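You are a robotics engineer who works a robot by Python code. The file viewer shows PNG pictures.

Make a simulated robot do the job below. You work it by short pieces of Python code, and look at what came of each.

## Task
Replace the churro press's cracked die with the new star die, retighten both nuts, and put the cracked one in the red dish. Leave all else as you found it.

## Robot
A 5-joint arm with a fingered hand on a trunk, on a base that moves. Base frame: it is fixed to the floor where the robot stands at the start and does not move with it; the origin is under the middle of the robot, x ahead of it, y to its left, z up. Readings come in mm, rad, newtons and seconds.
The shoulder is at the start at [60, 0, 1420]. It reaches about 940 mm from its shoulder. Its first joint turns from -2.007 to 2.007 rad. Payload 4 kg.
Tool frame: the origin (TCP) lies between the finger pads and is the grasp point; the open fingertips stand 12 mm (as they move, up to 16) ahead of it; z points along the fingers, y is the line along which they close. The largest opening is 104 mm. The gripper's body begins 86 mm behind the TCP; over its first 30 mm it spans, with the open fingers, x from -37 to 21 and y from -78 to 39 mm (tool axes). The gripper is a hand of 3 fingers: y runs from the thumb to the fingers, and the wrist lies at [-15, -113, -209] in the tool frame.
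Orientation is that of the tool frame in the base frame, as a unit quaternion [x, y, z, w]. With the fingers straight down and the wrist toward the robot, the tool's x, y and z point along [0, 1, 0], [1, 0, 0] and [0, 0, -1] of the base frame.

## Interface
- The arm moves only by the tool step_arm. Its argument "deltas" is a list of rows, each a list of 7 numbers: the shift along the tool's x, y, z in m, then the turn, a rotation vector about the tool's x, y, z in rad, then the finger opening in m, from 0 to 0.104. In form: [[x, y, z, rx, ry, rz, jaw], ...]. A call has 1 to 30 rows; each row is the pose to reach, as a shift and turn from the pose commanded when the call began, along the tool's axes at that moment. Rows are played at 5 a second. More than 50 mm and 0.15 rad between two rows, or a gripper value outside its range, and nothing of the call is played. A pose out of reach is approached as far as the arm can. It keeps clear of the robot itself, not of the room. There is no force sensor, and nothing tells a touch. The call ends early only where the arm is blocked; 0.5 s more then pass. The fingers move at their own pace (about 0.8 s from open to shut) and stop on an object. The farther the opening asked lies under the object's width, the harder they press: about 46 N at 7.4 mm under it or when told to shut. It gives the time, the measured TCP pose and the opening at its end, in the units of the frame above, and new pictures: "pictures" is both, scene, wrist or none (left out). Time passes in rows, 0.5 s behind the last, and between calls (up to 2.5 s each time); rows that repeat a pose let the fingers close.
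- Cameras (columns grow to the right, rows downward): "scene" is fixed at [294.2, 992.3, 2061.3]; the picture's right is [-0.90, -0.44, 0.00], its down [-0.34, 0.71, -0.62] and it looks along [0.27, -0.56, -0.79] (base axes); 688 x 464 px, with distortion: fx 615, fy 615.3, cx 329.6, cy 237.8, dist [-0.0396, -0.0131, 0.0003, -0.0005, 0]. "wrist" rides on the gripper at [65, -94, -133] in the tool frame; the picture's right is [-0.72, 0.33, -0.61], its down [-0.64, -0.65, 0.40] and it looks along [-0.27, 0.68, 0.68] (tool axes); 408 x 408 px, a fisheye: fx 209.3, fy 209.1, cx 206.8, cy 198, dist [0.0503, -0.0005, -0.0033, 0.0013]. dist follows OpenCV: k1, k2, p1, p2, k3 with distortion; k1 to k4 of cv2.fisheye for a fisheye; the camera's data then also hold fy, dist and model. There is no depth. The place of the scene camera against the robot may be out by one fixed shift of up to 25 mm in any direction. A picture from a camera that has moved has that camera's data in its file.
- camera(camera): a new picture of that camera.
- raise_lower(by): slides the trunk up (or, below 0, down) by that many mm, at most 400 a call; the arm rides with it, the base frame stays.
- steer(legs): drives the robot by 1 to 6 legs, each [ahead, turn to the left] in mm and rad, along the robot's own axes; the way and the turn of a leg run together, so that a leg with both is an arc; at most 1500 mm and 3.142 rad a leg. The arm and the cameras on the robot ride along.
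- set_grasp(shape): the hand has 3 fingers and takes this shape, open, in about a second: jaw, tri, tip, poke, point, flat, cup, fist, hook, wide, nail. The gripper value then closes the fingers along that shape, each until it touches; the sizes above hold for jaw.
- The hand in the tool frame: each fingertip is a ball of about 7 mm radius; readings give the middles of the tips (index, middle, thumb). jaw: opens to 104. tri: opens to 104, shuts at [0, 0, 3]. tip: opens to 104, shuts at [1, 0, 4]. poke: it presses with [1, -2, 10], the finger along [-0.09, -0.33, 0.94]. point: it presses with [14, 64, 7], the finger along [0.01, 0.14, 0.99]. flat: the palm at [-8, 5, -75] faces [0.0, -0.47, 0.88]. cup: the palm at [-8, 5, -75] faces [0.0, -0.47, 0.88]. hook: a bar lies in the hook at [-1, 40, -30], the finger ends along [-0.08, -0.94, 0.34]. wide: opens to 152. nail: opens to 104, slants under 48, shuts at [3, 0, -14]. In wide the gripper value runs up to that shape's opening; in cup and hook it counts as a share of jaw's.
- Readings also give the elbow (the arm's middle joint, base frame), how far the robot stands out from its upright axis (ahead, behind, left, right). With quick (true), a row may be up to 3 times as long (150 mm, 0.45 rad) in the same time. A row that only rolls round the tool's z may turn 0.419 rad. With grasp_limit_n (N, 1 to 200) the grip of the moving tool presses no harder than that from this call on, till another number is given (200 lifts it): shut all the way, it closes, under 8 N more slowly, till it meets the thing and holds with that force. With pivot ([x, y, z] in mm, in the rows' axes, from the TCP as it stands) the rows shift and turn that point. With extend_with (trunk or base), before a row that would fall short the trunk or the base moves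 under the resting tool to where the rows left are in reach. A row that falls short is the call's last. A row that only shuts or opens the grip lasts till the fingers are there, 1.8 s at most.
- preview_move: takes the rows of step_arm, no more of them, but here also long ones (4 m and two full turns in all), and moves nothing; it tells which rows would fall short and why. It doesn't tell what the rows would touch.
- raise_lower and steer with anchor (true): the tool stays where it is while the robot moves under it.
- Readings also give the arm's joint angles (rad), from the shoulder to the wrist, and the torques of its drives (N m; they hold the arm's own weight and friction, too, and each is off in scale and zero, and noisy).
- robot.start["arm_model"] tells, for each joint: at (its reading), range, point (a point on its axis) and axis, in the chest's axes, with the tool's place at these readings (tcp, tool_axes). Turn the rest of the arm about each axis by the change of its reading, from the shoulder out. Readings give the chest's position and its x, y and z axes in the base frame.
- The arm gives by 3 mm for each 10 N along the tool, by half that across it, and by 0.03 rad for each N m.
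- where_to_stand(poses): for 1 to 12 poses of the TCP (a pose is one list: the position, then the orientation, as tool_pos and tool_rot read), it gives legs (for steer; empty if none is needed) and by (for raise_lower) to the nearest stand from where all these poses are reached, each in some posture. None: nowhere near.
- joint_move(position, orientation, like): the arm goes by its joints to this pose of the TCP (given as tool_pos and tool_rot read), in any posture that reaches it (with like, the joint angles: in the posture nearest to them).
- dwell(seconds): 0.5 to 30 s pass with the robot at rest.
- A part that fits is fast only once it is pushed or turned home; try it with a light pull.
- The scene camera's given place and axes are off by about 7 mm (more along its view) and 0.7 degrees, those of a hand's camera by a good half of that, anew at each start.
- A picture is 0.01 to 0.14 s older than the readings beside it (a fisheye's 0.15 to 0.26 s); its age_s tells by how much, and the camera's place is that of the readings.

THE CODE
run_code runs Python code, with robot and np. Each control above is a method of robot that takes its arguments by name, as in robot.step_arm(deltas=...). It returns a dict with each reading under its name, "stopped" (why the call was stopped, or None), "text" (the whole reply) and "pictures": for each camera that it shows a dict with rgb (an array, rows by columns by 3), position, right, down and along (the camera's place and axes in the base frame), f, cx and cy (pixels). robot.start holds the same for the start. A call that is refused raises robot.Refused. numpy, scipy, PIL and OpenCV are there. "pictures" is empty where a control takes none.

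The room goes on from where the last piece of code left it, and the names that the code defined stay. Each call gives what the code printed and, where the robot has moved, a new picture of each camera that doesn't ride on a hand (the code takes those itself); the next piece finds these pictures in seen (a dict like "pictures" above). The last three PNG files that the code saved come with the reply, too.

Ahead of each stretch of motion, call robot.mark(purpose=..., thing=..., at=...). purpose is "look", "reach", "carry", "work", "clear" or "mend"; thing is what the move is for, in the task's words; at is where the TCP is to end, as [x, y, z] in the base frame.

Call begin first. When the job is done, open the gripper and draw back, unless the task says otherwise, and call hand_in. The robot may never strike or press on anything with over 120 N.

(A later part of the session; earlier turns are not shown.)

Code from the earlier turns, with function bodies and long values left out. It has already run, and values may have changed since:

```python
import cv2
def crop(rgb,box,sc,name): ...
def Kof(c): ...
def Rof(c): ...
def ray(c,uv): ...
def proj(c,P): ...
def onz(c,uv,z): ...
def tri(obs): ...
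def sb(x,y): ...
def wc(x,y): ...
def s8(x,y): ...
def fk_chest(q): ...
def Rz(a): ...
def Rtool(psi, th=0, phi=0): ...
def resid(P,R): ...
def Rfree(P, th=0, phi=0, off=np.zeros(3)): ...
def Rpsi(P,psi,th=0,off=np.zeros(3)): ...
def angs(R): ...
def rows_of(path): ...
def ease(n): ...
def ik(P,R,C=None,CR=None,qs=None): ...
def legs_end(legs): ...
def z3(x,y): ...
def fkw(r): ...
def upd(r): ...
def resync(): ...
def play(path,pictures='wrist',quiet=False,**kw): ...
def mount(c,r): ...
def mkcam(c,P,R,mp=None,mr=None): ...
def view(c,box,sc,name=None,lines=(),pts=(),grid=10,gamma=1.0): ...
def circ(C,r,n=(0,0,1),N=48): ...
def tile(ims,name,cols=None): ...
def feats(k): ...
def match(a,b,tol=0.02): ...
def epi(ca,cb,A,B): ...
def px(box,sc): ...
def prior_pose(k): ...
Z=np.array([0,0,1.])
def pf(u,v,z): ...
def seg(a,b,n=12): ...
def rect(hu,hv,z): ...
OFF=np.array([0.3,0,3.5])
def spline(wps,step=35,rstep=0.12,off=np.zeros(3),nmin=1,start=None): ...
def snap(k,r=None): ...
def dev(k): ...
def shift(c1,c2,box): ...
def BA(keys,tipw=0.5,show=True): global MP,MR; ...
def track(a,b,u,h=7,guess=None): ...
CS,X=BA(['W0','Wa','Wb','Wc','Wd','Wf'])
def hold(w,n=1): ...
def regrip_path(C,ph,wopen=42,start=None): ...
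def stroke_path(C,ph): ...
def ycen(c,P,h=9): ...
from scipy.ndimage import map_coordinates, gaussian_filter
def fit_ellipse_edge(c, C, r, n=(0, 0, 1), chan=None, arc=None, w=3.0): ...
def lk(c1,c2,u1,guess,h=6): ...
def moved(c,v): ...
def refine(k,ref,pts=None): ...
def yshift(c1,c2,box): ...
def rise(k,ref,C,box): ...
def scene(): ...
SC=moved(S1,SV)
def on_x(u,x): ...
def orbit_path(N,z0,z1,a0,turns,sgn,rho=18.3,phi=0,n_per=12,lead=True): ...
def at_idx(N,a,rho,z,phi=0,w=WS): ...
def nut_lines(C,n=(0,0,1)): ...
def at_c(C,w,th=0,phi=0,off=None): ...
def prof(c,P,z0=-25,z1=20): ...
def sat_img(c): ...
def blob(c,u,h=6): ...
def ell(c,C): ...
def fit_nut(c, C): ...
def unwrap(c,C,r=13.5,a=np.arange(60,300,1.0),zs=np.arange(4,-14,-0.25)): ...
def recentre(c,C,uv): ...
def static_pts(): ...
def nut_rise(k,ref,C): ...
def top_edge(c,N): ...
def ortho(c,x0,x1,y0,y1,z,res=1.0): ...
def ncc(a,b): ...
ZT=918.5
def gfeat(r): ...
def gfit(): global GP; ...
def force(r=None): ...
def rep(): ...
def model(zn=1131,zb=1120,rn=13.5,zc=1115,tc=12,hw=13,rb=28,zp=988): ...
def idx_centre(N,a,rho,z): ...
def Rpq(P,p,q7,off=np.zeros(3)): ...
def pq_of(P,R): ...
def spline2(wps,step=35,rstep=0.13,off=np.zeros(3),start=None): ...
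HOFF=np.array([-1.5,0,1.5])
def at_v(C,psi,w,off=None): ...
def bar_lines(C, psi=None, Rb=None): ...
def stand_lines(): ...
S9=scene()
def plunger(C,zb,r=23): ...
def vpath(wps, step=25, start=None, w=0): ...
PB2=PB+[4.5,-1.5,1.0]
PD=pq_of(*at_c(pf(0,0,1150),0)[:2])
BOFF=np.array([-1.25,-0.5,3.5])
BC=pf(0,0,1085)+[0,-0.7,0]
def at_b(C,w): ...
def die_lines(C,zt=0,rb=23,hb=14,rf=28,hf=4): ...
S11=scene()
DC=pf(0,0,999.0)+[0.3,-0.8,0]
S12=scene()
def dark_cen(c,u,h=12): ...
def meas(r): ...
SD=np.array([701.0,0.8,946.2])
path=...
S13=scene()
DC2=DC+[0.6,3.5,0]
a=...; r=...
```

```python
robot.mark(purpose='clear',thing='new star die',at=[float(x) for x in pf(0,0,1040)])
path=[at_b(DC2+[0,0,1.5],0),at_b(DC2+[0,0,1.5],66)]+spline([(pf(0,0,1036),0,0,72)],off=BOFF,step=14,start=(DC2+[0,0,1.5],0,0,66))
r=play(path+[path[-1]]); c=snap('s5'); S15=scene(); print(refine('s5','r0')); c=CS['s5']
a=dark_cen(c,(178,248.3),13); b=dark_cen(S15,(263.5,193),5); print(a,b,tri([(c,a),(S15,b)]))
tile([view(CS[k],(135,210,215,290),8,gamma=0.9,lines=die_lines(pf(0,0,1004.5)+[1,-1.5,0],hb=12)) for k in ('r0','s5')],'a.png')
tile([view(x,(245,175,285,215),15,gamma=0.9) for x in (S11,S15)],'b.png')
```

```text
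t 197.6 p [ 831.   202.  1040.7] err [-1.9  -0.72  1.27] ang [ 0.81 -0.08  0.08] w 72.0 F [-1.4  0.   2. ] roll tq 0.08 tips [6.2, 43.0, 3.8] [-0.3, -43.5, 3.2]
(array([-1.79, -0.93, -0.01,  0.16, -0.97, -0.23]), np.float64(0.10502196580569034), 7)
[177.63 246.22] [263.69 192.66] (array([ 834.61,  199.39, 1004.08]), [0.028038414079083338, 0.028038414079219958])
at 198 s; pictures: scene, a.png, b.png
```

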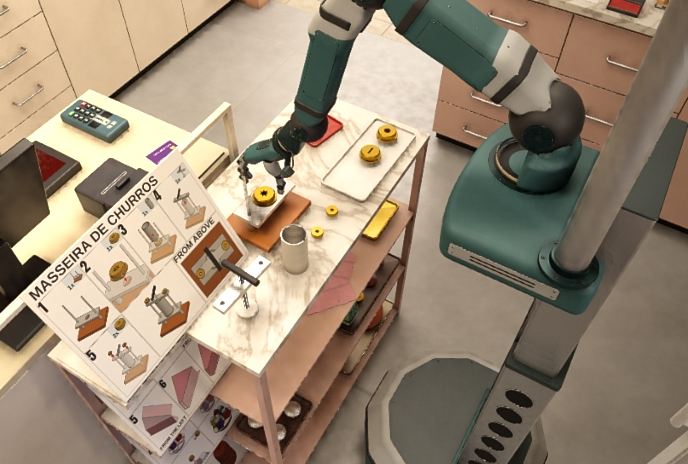

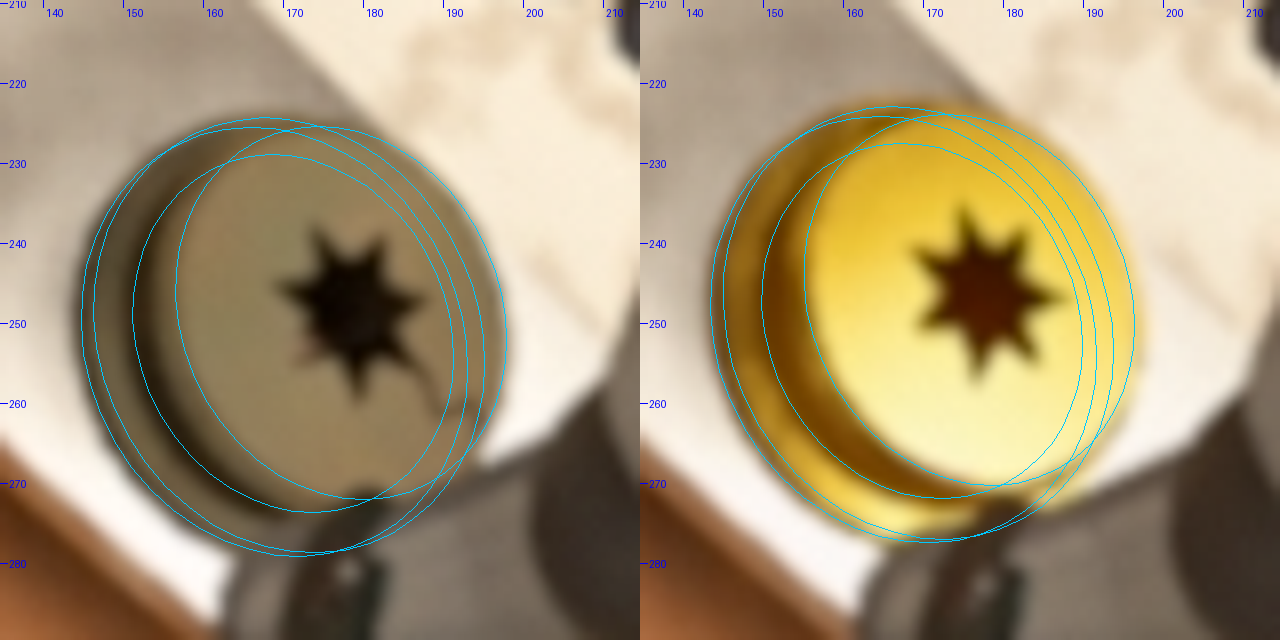

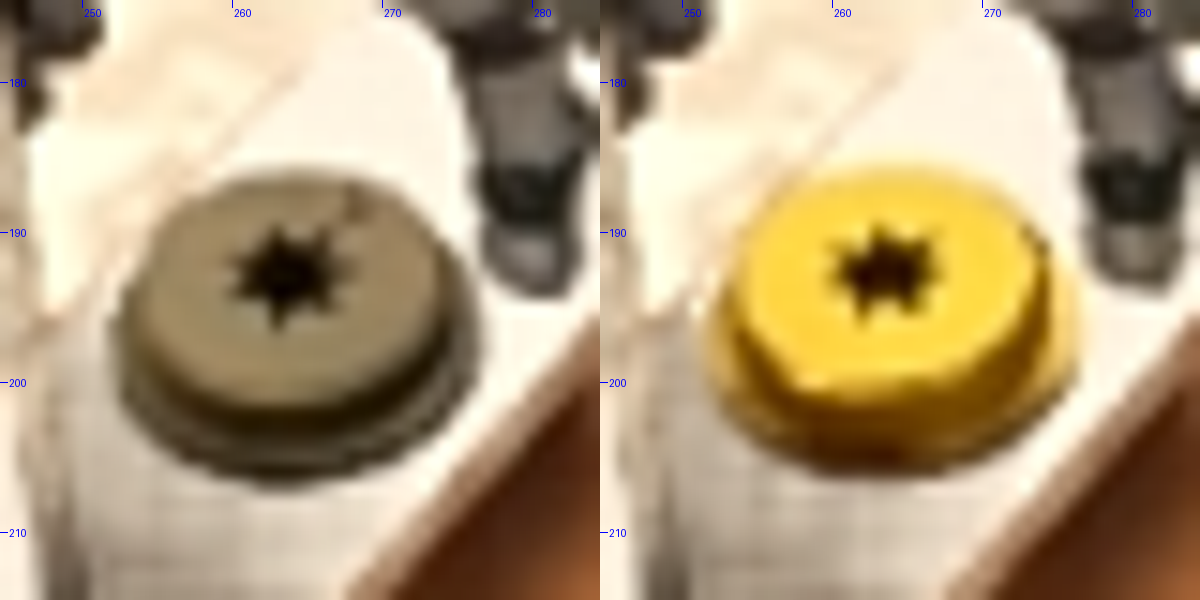

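```python
PBg=np.array([705,292.3,1010.3])
robot.mark(purpose='reach',thing='barrel',at=[float(x) for x in PBg])
path=spline([((790,203,1060),0,0,76),((737,225,1070),0,0,80),(PBg+[2,-4,50],0,0,80),(PBg+[0,0,30],0,0,78),(PBg,0,0,76)],off=BOFF,step=27)
r=play(path,pictures='wrist'); snap('t0')
view(CS['t0'],(110,170,270,330),6,'a.png',lines=[circ([704.5,292.6,1029.5],28),circ([704.5,292.6,ZT],28)])
```

```text
t 199.8 p [ 703.5  294.5 1014.9] err [-1.23  0.77  1.31] ang [13.56 -0.04  0.32] w 76.2 F [-0.   0.8 -0.6] roll tq 0.07 tips [6.3, 45.6, 3.4] [-0.1, -45.4, 2.4]
at 200 s; pictures: scene, a.png
```

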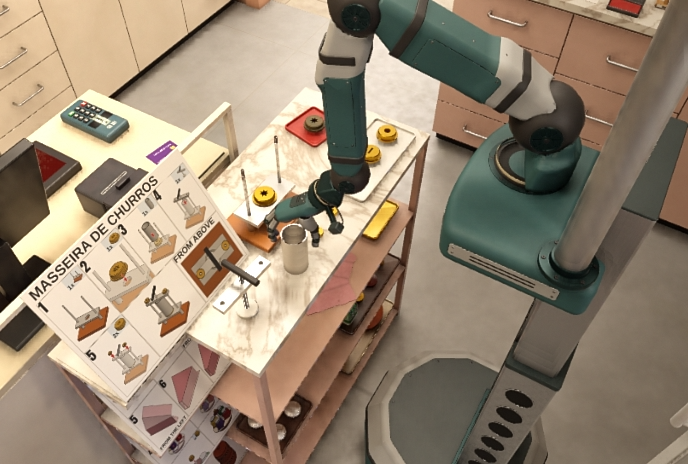

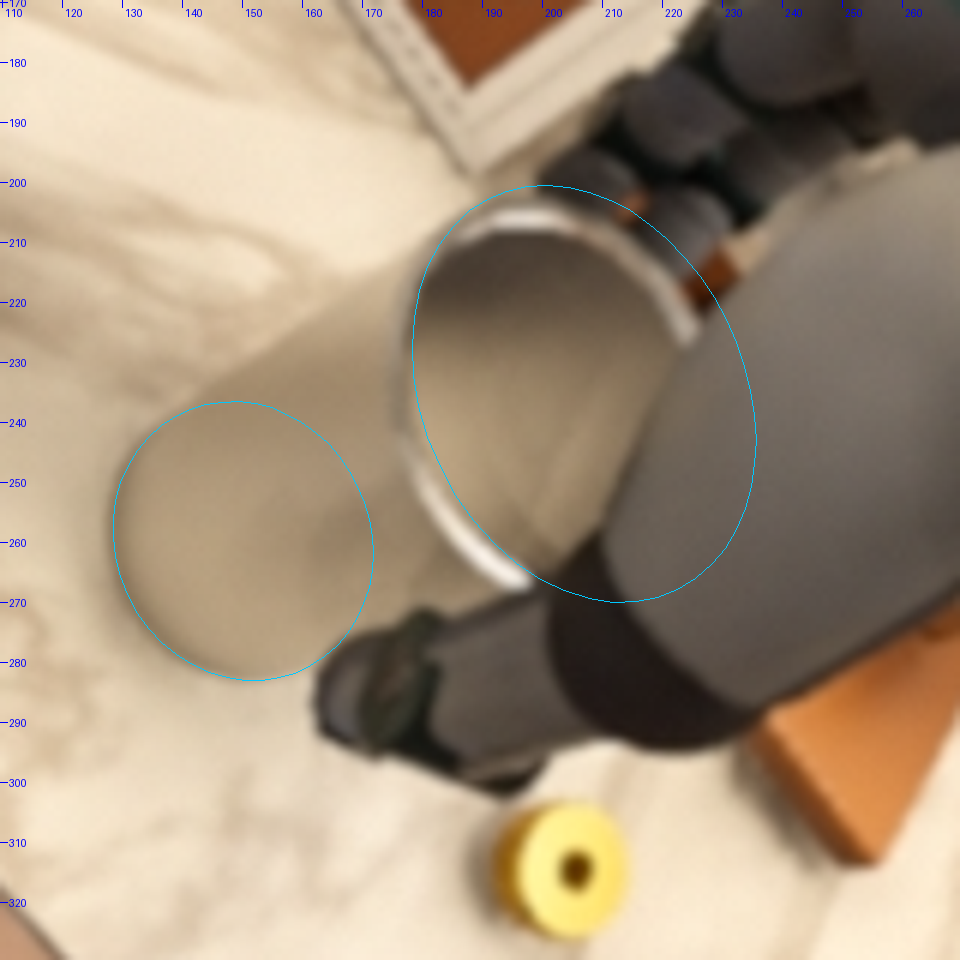

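```python
r=play([at_b(PBg,0)],grasp_limit_n=18,pictures=None)
robot.mark(purpose='carry',thing='barrel',at=[float(x) for x in BC])
path=[at_b(PBg+[0,0,z],0) for z in (4,14)]
path+=spline([((708,284,1060),0,0,0),((735,232,1112),0,0,0),((790,205,1121),0,0,0),(BC+[0,0,27],0,0,0)],off=BOFF,step=22,start=(PBg+[0,0,14],0,0,0))
r=play(path+[path[-1]]*2); snap('t1'); S16=scene()
tile([view(CS[k],(105,190,235,300),5,gamma=0.9,lines=[circ(pf(0,0,1103+dz),28),circ(pf(0,0,992+dz),28),circ(pf(0,0,992),28)]) for k,dz in (('q2',31),('t1',27))],'a.png')
view(S16,(235,135,295,215),13,'b.png',gamma=1.3,lines=[circ(pf(0,0,1103+27),28),circ(pf(0,0,992+27),28),circ(pf(0,0,992),28)])
```

```text
t 201.7 p [ 703.4  293.9 1015. ] err [-1.47  0.42  1.25] ang [13.56 -0.04  0.32] w 49.3 F [ 1.7  0.6 -0.9] roll tq 0.01 tips [6.4, 31.6, 3.4] [0.0, -32.9, 3.1]
t 205.0 p [ 833.5  203.8 1115.1] err [ 0.59  1.74 -0.08] ang [0.97 0.24 0.25] w 48.7 F [ 0.9  0.7 -6.7] roll tq 0.07 tips [6.4, 31.6, 3.4] [0.0, -32.9, 3.1]
at 205 s; pictures: scene, a.png, b.png
```

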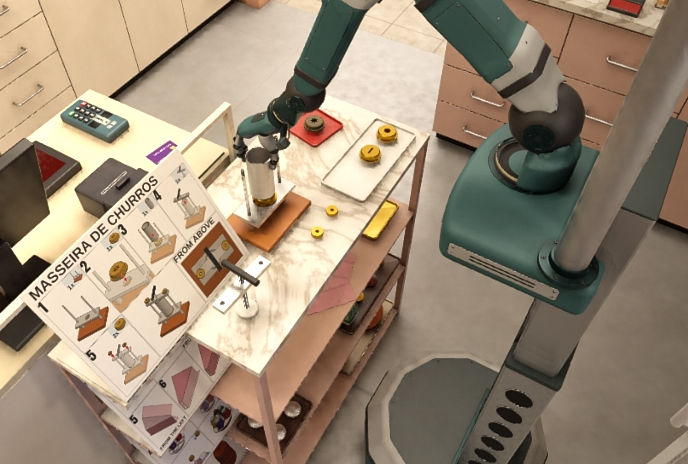

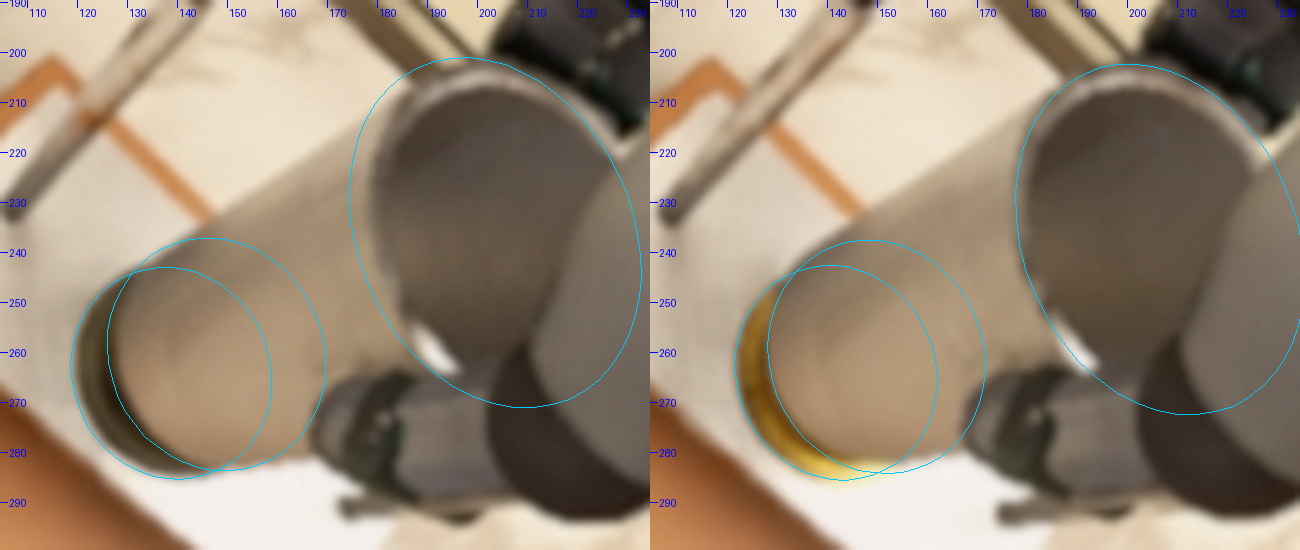

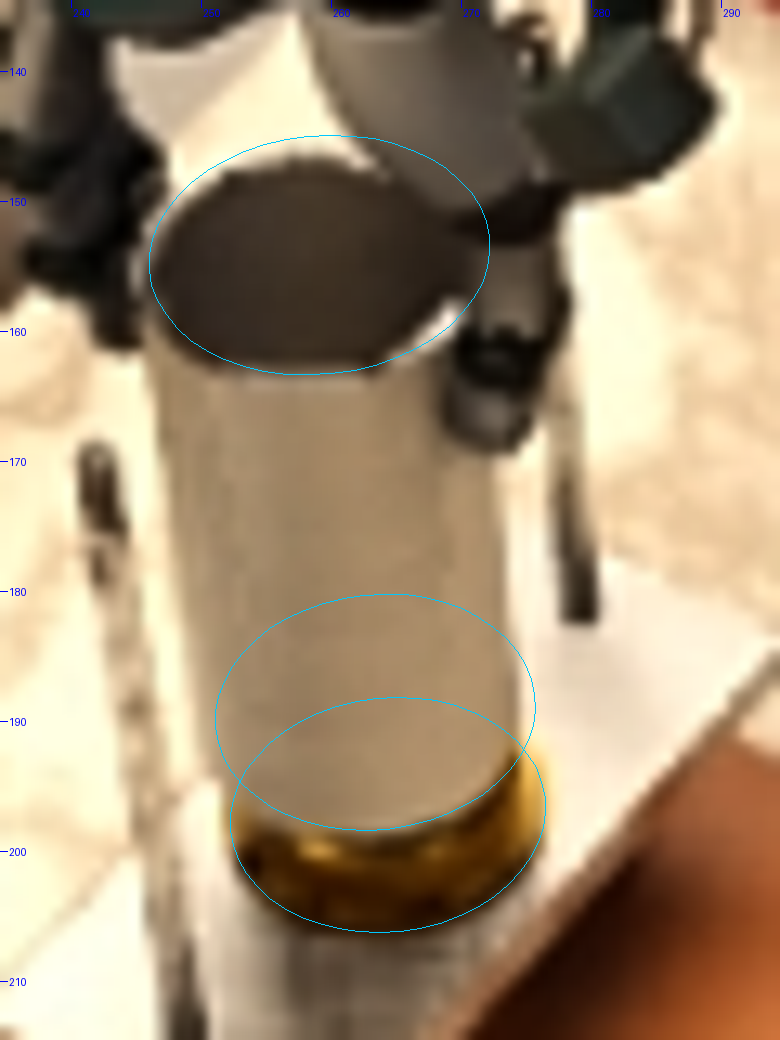

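```python
def sil(c,C,r,side):
    d=C-c['position']; d[2]=0; D=np.linalg.norm(d); d/=D; n=np.array([-d[1],d[0],0])*side; sn=r/D
    return C+r*(n*np.sqrt(1-sn*sn)-d*sn),n
def sil_off(c,C,r,side,w=7):
    P,n=sil(c,np.array(C,float),r,side); ss=np.arange(-w,w,0.1); acc=0
    for dz in np.arange(-4,4.1,1):
        u=proj(c,P+dz*Z+np.outer(ss,n)); acc=acc+np.stack([map_coordinates(c['rgb'][...,j].astype(float),[u[:,1],u[:,0]],order=3) for j in range(3)],1)/9
    g=np.linalg.norm(np.gradient(acc,ss,axis=0),axis=1); j=np.argmax(g); return round(ss[j],1),round(g[j]),n
for nm,c,zs in (('scene now',S16,(1025,1045,1065,1085)),('scene seated',SC,(1000,1020,1040,1060)),('wrist now',CS['t1'],(1025,1040,1060,1080,1100)),('wrist seated q0',CS['q0'],(1000,1020,1040,1060))):
    for z in zs:
        a=sil_off(c,pf(0,0,z),27.5,1); b=sil_off(c,pf(0,0,z),27.5,-1); print(nm,z,a[:2],b[:2],'centre',round((a[0]-b[0])/2,2),a[2])
```

```text
scene now 1025 (np.float64(3.8), 35) (np.float64(-2.0), 63) centre 2.9 [0.82 0.57 0.  ]
scene now 1045 (np.float64(3.8), 37) (np.float64(6.5), 88) centre -1.35 [0.82 0.57 0.  ]
scene now 1065 (np.float64(3.7), 38) (np.float64(6.4), 71) centre -1.35 [0.82 0.57 0.  ]
scene now 1085 (np.float64(3.1), 51) (np.float64(4.3), 74) centre -0.6 [0.82 0.57 0.  ]
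scene seated 1000 (np.float64(1.4), 65) (np.float64(1.0), 50) centre 0.2 [0.82 0.57 0.  ]
scene seated 1020 (np.float64(1.4), 38) (np.float64(0.9), 29) centre 0.25 [0.82 0.57 0.  ]
scene seated 1040 (np.float64(1.2), 38) (np.float64(6.3), 84) centre -2.55 [0.82 0.57 0.  ]
scene seated 1060 (np.float64(4.0), 44) (np.float64(6.6), 80) centre -1.3 [0.82 0.57 0.  ]
wrist now 1025 (np.float64(2.4), 69) (np.float64(-1.8), 74) centre 2.1 [0.56 0.83 0.  ]
wrist now 1040 (np.float64(2.2), 65) (np.float64(-1.8), 70) centre 2.0 [0.56 0.83 0.  ]
wrist now 1060 (np.float64(2.2), 46) (np.float64(1.9), 46) centre 0.15 [0.56 0.83 0.  ]
wrist now 1080 (np.float64(1.8), 45) (np.float64(-6.6), 22) centre 4.2 [0.56 0.83 0.  ]
wrist now 1100 (np.float64(1.5), 39) (np.float64(-6.9), 22) centre 4.2 [0.56 0.83 0.  ]
wrist seated q0 1000 (np.float64(0.3), 64) (np.float64(1.8), 69) centre -0.75 [0.54 0.84 0.  ]
wrist seated q0 1020 (np.float64(-0.7), 68) (np.float64(1.9), 61) centre -1.3 [0.54 0.84 0.  ]
wrist seated q0 1040 (np.float64(-0.9), 75) (np.float64(2.2), 67) centre -1.55 [0.54 0.84 0.  ]
wrist seated q0 1060 (np.float64(-0.9), 27) (np.float64(2.0), 68) centre -1.45 [0.54 0.84 0.  ]
at 205 s; pictures: none, as the robot has not moved
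```

```python
BC2=BC+[-2.4,-1.1,0]
r=play([at_b(BC2+[0,0,z],0) for z in (22,17,13,9.5,7)]); snap('t2')
if force()[2]<-1.0:
    r=play([at_b(BC2+[0,0,z],0) for z in (3.5,0.5,-1.5)]); snap('t3')
S17=scene(); tile([view(x,(240,145,290,215),13,gamma=1.2,lines=[circ(pf(0,0,1103),28),circ(pf(0,0,992),28)]) for x in (SC,S17)],'b.png')
```

```text
t 206.2 p [ 831.3  201.8 1096.1] err [0.26 0.94 0.87] ang [ 0.73 -0.08  0.08] w 48.1 F [ 0.7 -0.4 -5.1] roll tq 0.05 tips [6.4, 31.6, 3.4] [0.0, -32.9, 3.1]
t 207.3 p [ 830.9  201.5 1091.9] err [0.39 0.27 4.87] ang [ 0.81 -0.24  0.08] w 48.0 F [-0.4  2.8  9. ] roll tq -0.09 tips [7.6, 32.5, 3.9] [0.0, -32.9, 3.1]
at 207 s; pictures: scene, b.png
```

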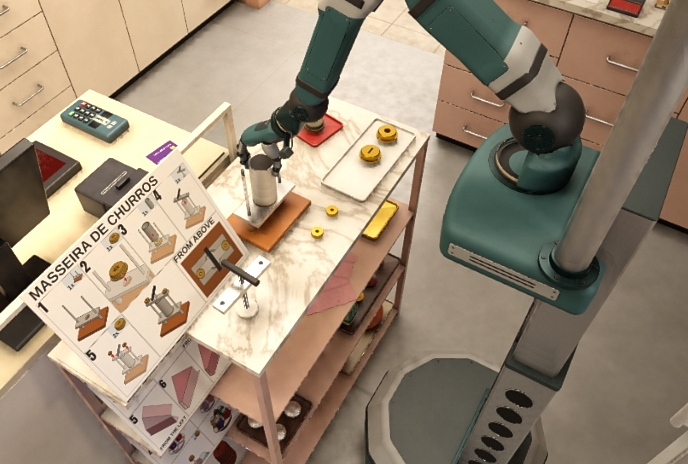

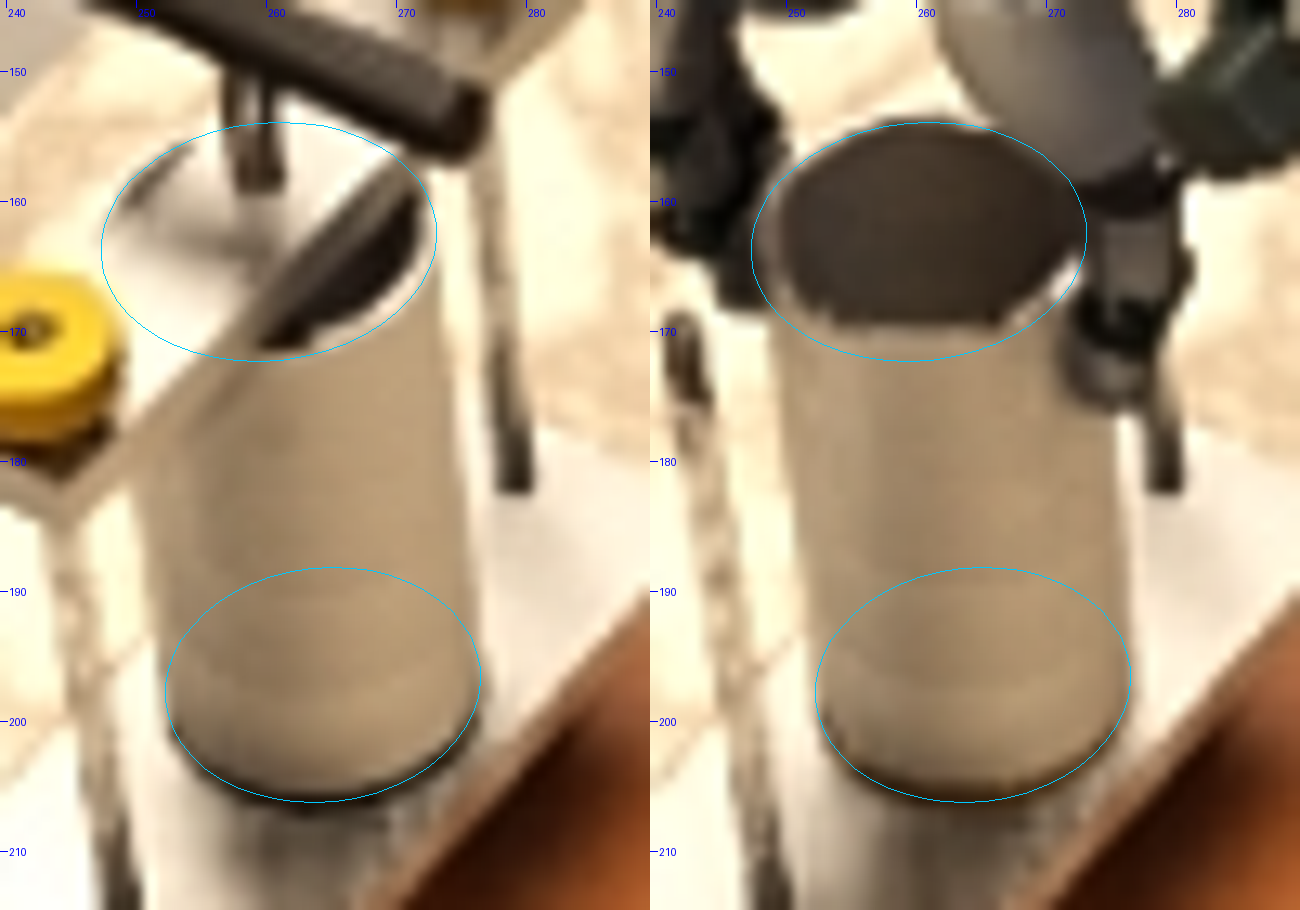

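```python
print(refine('t3','q1'))
tile([view(CS[k],(115,190,235,300),5,gamma=0.9,lines=[circ(pf(0,0,1103),28),circ(pf(0,0,992),28)]) for k in ('q1','t3')],'a.png')
def col(c,x0,x1,y0,y1): return c['rgb'][y0:y1,x0:x1].astype(float).mean((1,2)).round()
for nm,c in (('start',SC),('S9',S9),('now',S17),('old die',S11),('new die',S15)): print(nm,'foot',col(c,261,266,200,211),'rim',col(c,260,263,165,175))
```

```text
(array([ 0.6 ,  0.83, -0.57, -0.05,  0.12, -0.11]), np.float64(0.10851148959902446), 7)
start foot [143. 136. 130. 118. 109. 102.  35.  54.  90.  90.  93.] rim [112. 102.  95.  88.  70.  48.  46. 146. 152. 148.]
S9 foot [143. 139. 132. 120. 111. 100.  36.  42.  82.  83.  88.] rim [217. 220. 198. 163. 109. 104. 154. 157. 154. 152.]
now foot [141. 136. 128. 117. 111.  72.  45.  69.  78.  81.  83.] rim [ 64.  66.  66.  64.  66. 124. 157. 153. 152. 150.]
old die foot [109.  94.  26.  19.  35.  51.  27. 108. 203. 201. 192.] rim [246. 247. 247. 246. 246. 244. 242. 239. 236. 228.]
new die foot [133.  87.  48.  43.  34.  27.  54. 160. 184. 189. 182.] rim [247. 247. 247. 247. 247. 245. 242. 238. 235. 229.]
at 207 s; pictures: a.png
```

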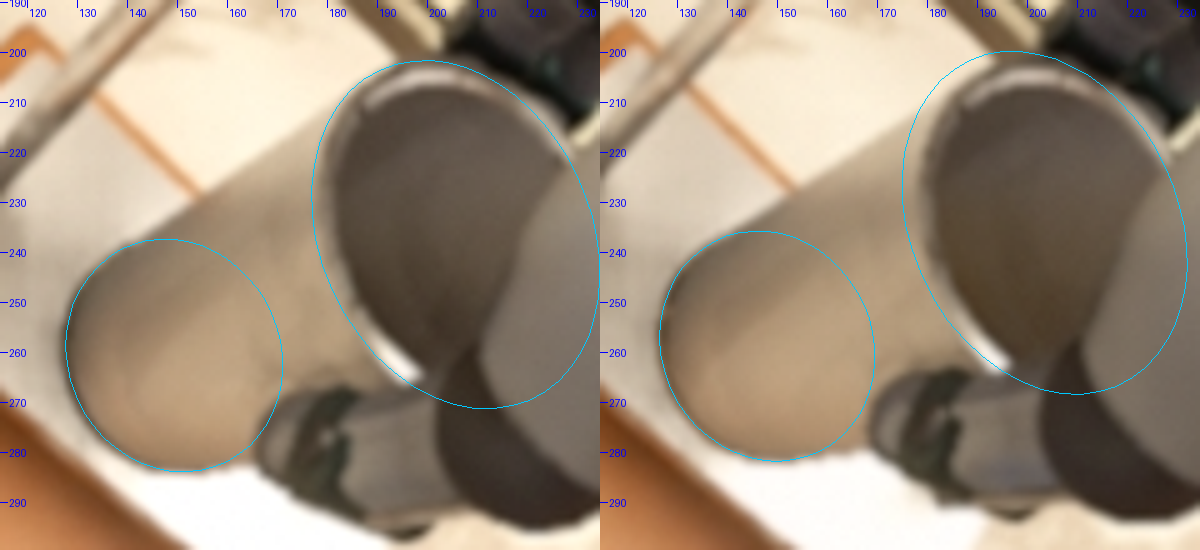

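```python
robot.mark(purpose='clear',thing='barrel',at=[float(x) for x in pf(0,0,1153)])
path=[at_b(BC2+[0,0.8,1],0),at_b(BC2+[0,0.8,1],76)]+spline([(pf(0,0,1150),0,0,82)],off=OFF,step=18,start=(BC2+[0,2,1],0,0,76))
r=play(path+[path[-1]]); snap('t4'); S18=scene(); print(refine('t4','q0'))
for nm,c in (('start',SC),('now',S18)): print(nm,'foot',col(c,261,266,200,211),'rim',col(c,260,263,165,175))
tile([view(CS[k],(100,210,210,300),6,gamma=0.9,lines=[circ(pf(0,0,1103),28),circ(pf(0,0,1103),25),circ(pf(0,0,991),28)]) for k in ('q0','t4')],'a.png')
tile([view(x,(240,145,290,215),13,gamma=1.2,lines=[circ(pf(0,0,1103),28),circ(pf(0,0,992),28)]) for x in (SC,S18)],'b.png')
def rim_fit(c):
    e=fit_ellipse_edge(c,pf(0,0,1103),24.5,chan=lambda a:-a.mean(-1),w=4); e=e[e[:,2]>15]; E=cv2.fitEllipse(e[:,:2].astype(np.float32)); return np.array(E[0])-proj(c,circ(pf(0,0,1103),24.5)[:-1]).mean(0),np.array(E[1])
print(rim_fit(CS['q0']),rim_fit(CS['t4']))
```

```text
t 209.9 p [ 833.3  201.1 1154.8] err [ 0.81 -0.15  1.65] ang [0.81 0.08 0.08] w 81.8 F [-0.9 -0.5  1. ] roll tq 0.0 tips [5.6, 47.6, 4.3] [0.2, -48.8, 3.1]
(array([-1.49, -0.52, -0.36,  0.03, -0.17, -0.46]), np.float64(0.0890119525958184), 8)
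start foot [143. 136. 130. 118. 109. 102.  35.  54.  90.  90.  93.] rim [112. 102.  95.  88.  70.  48.  46. 146. 152. 148.]
now foot [136. 132. 123. 113. 104.  87.  49.  68.  77.  79.  86.] rim [ 66.  66.  66.  65.  61.  83. 197. 151. 147. 148.]
(array([0.68, 1.52]), array([42.95, 50.06])) (array([1.02, 2.08]), array([43.01, 50.46]))
at 210 s; pictures: scene, a.png, b.png
```

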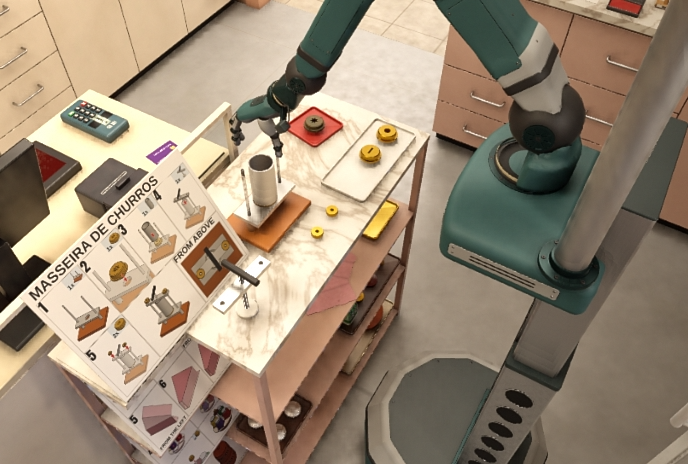

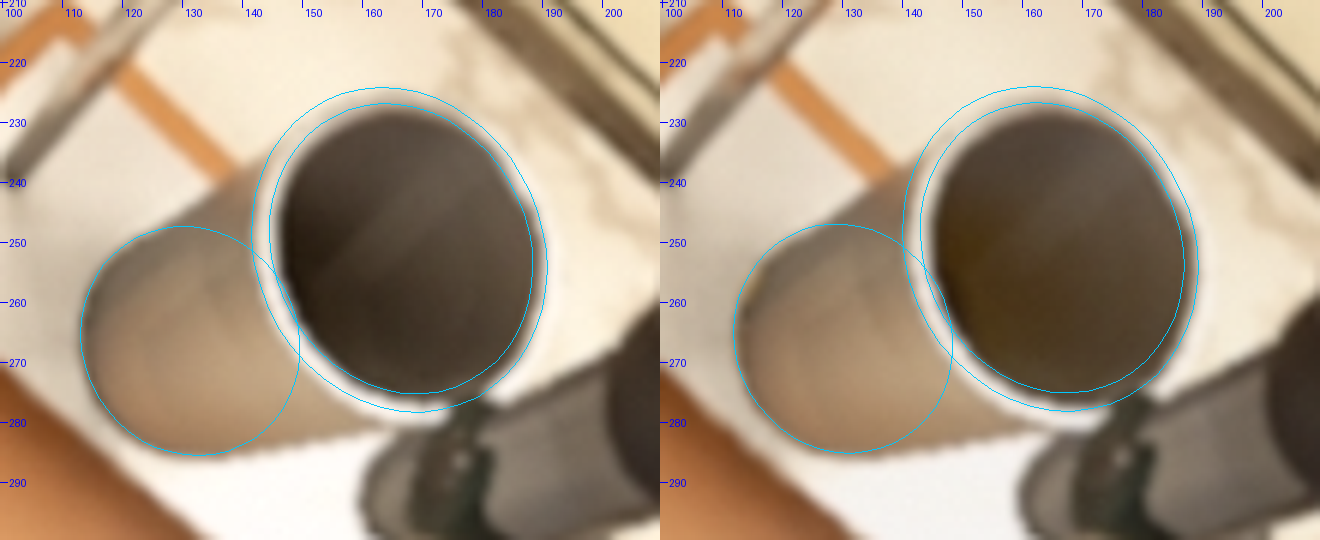

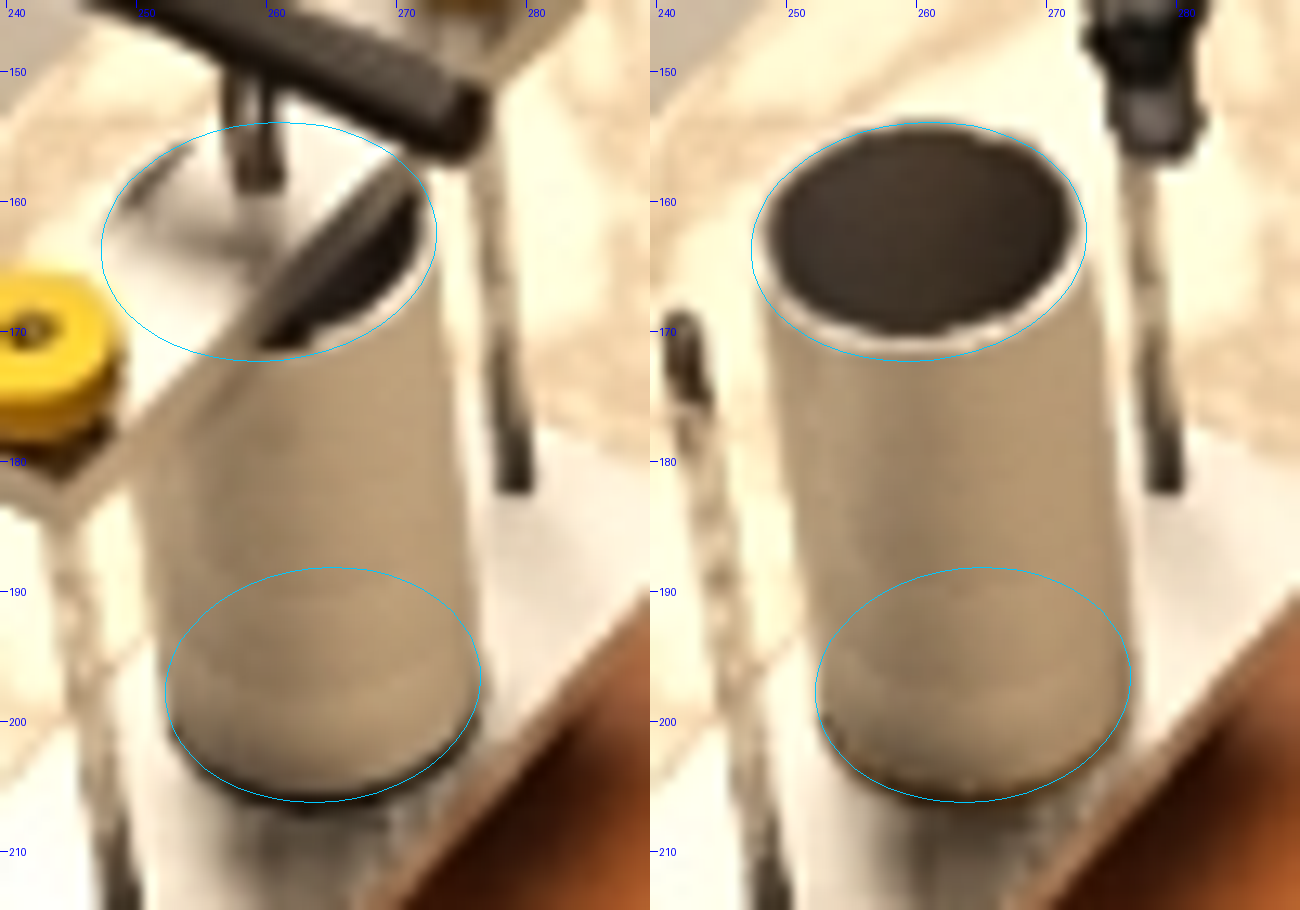

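```python
Cn=PB2+[1.5,-3,1]
u=proj(S18,Cn+[0,0,-70]).astype(int)
view(S18,(u[0]-45,u[1]-50,u[0]+45,u[1]+45),12,'b.png',gamma=1.3,lines=bar_lines(Cn,np.radians(-8))+plunger(Cn,-138,23.5))
view(CS['t0'],(60,30,200,180),8,'a.png',gamma=1.0,lines=bar_lines(Cn,np.radians(-8))+plunger(Cn,-138,23.5))
view(CS['p7'],(110,170,240,305),8,'c.png',gamma=1.3,lines=bar_lines(Cn,np.radians(-8))+plunger(Cn,-138,23.5))
```

```text
at 210 s; pictures: b.png, a.png, c.png
```

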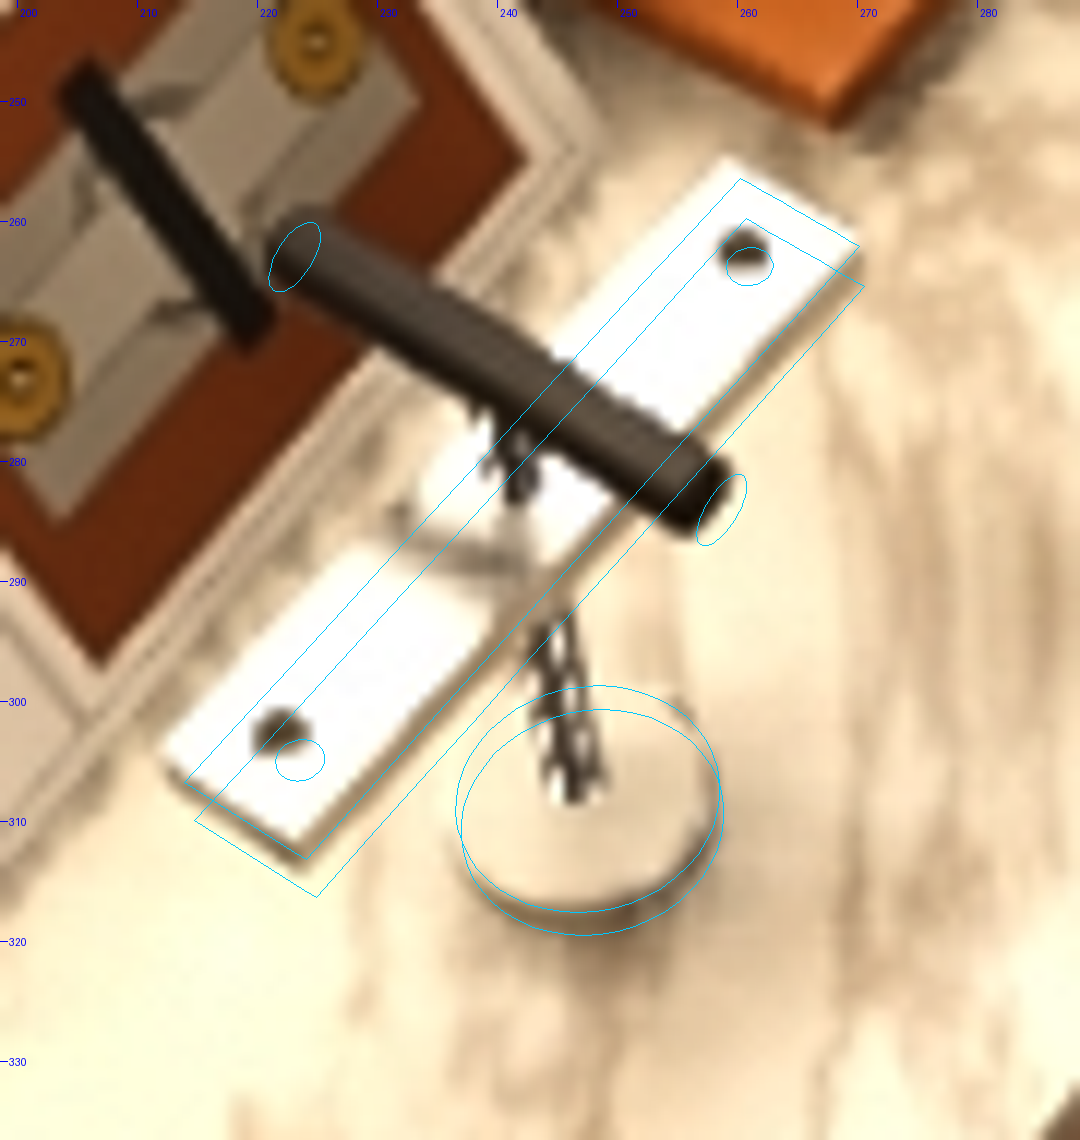

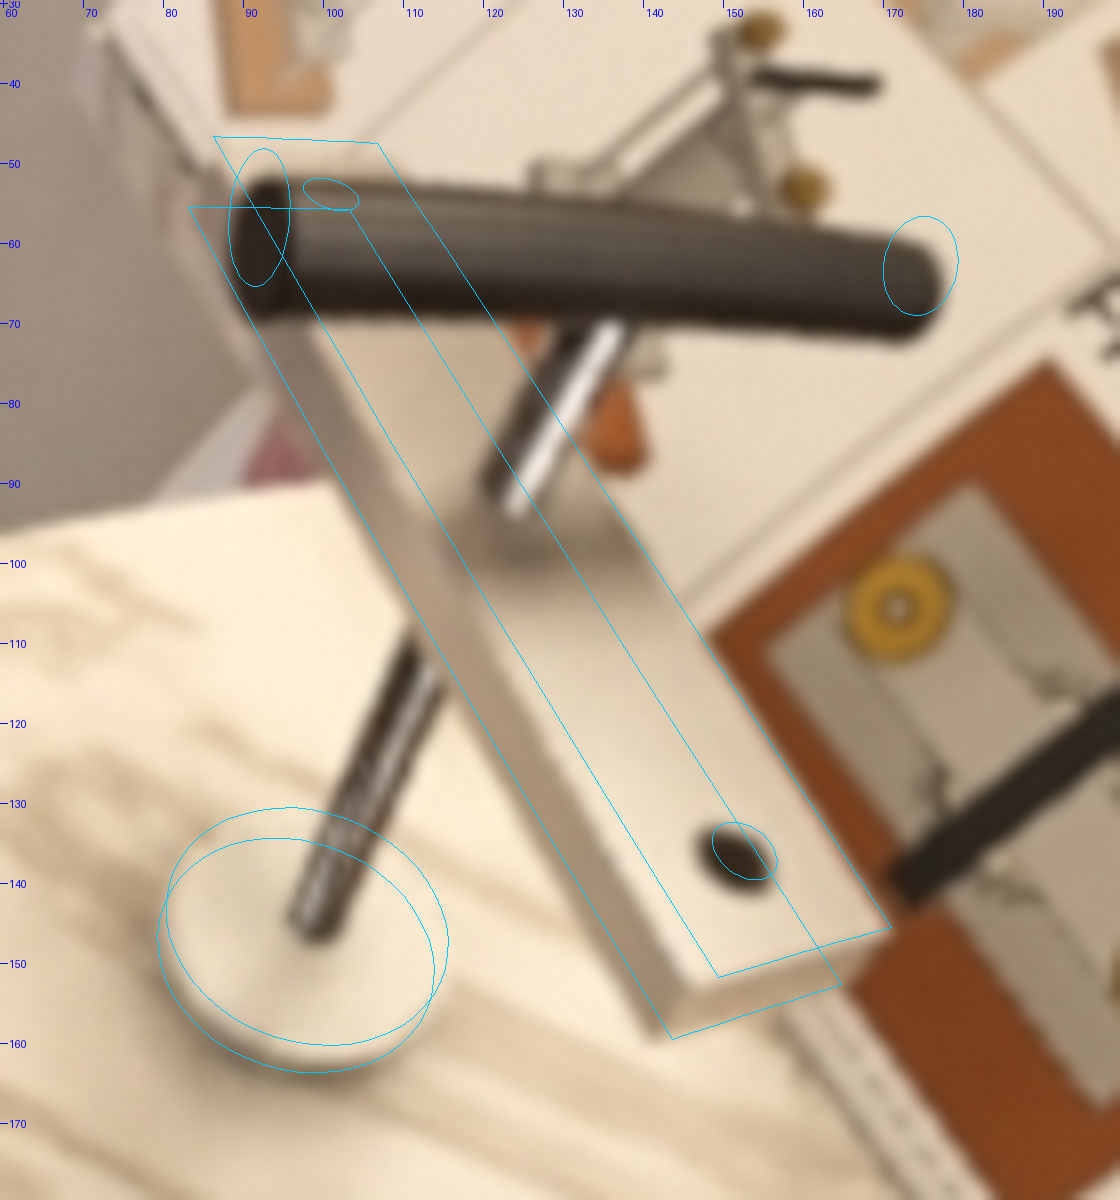

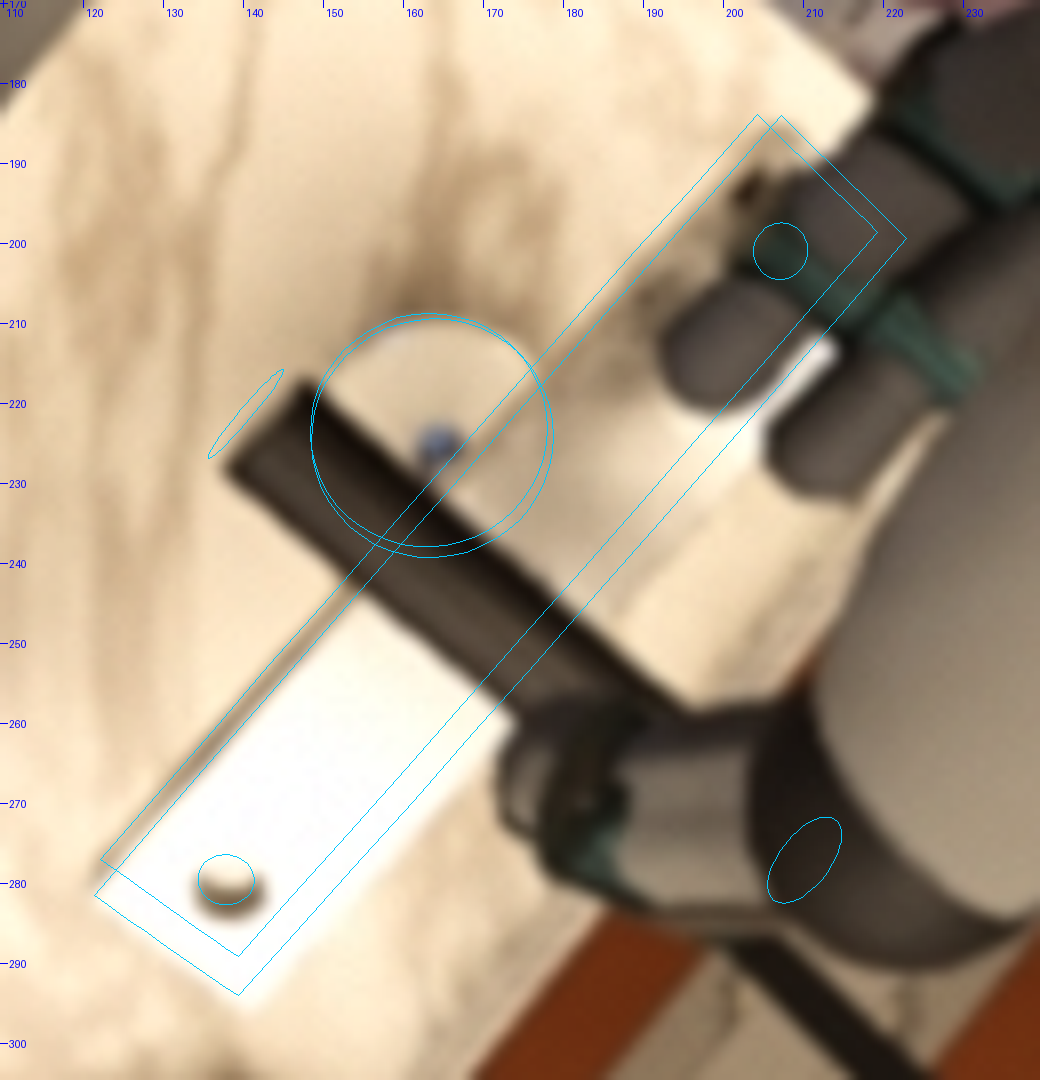

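```python
HT=np.array([743.1,444.7,1057.0]); psiT=np.radians(81.8)
robot.mark(purpose='reach',thing='T-handle of the crossbar and plunger',at=[float(x) for x in HT])
Pv2,Rv2,_=at_v(HT,psiT,0); pre=HT-30*Rv2[:,2]; pv2,qv2=pq_of(at_v(pre,psiT,0)[0],Rv2)
path=spline2([(pf(0,-14,1188)+[0,10,0],PD[0]+0.05,-0.04,70),((768,320,1192),PD[0]+0.3,-0.35,50),((742,452,1130),pv2-0.06,qv2+0.08,38),(pre,pv2,qv2,36)],off=HOFF)
path+=[at_v(HT-d*Rv2[:,2],psiT,34) for d in (18,8,2,0)]
r=play(path+[path[-1]]); c=snap('u0')
view(c,(110,150,260,305),7,'a.png',gamma=1.1,lines=bar_lines(HT+[-0.6,0.6,0.5],np.radians(-8.2)))
view(CS['p1'],(110,150,260,305),7,'b.png',gamma=1.1)
```

```text
t 214.6 p [ 742.4  446.5 1060.1] err [0.91 0.5  2.07] ang [81.74 36.94 -0.1 ] w 34.8 F [-0.8  0.7  1. ] roll tq -0.1 tips [5.8, 24.1, 4.3] [-0.2, -25.1, 3.4]
at 215 s; pictures: scene, a.png, b.png
```

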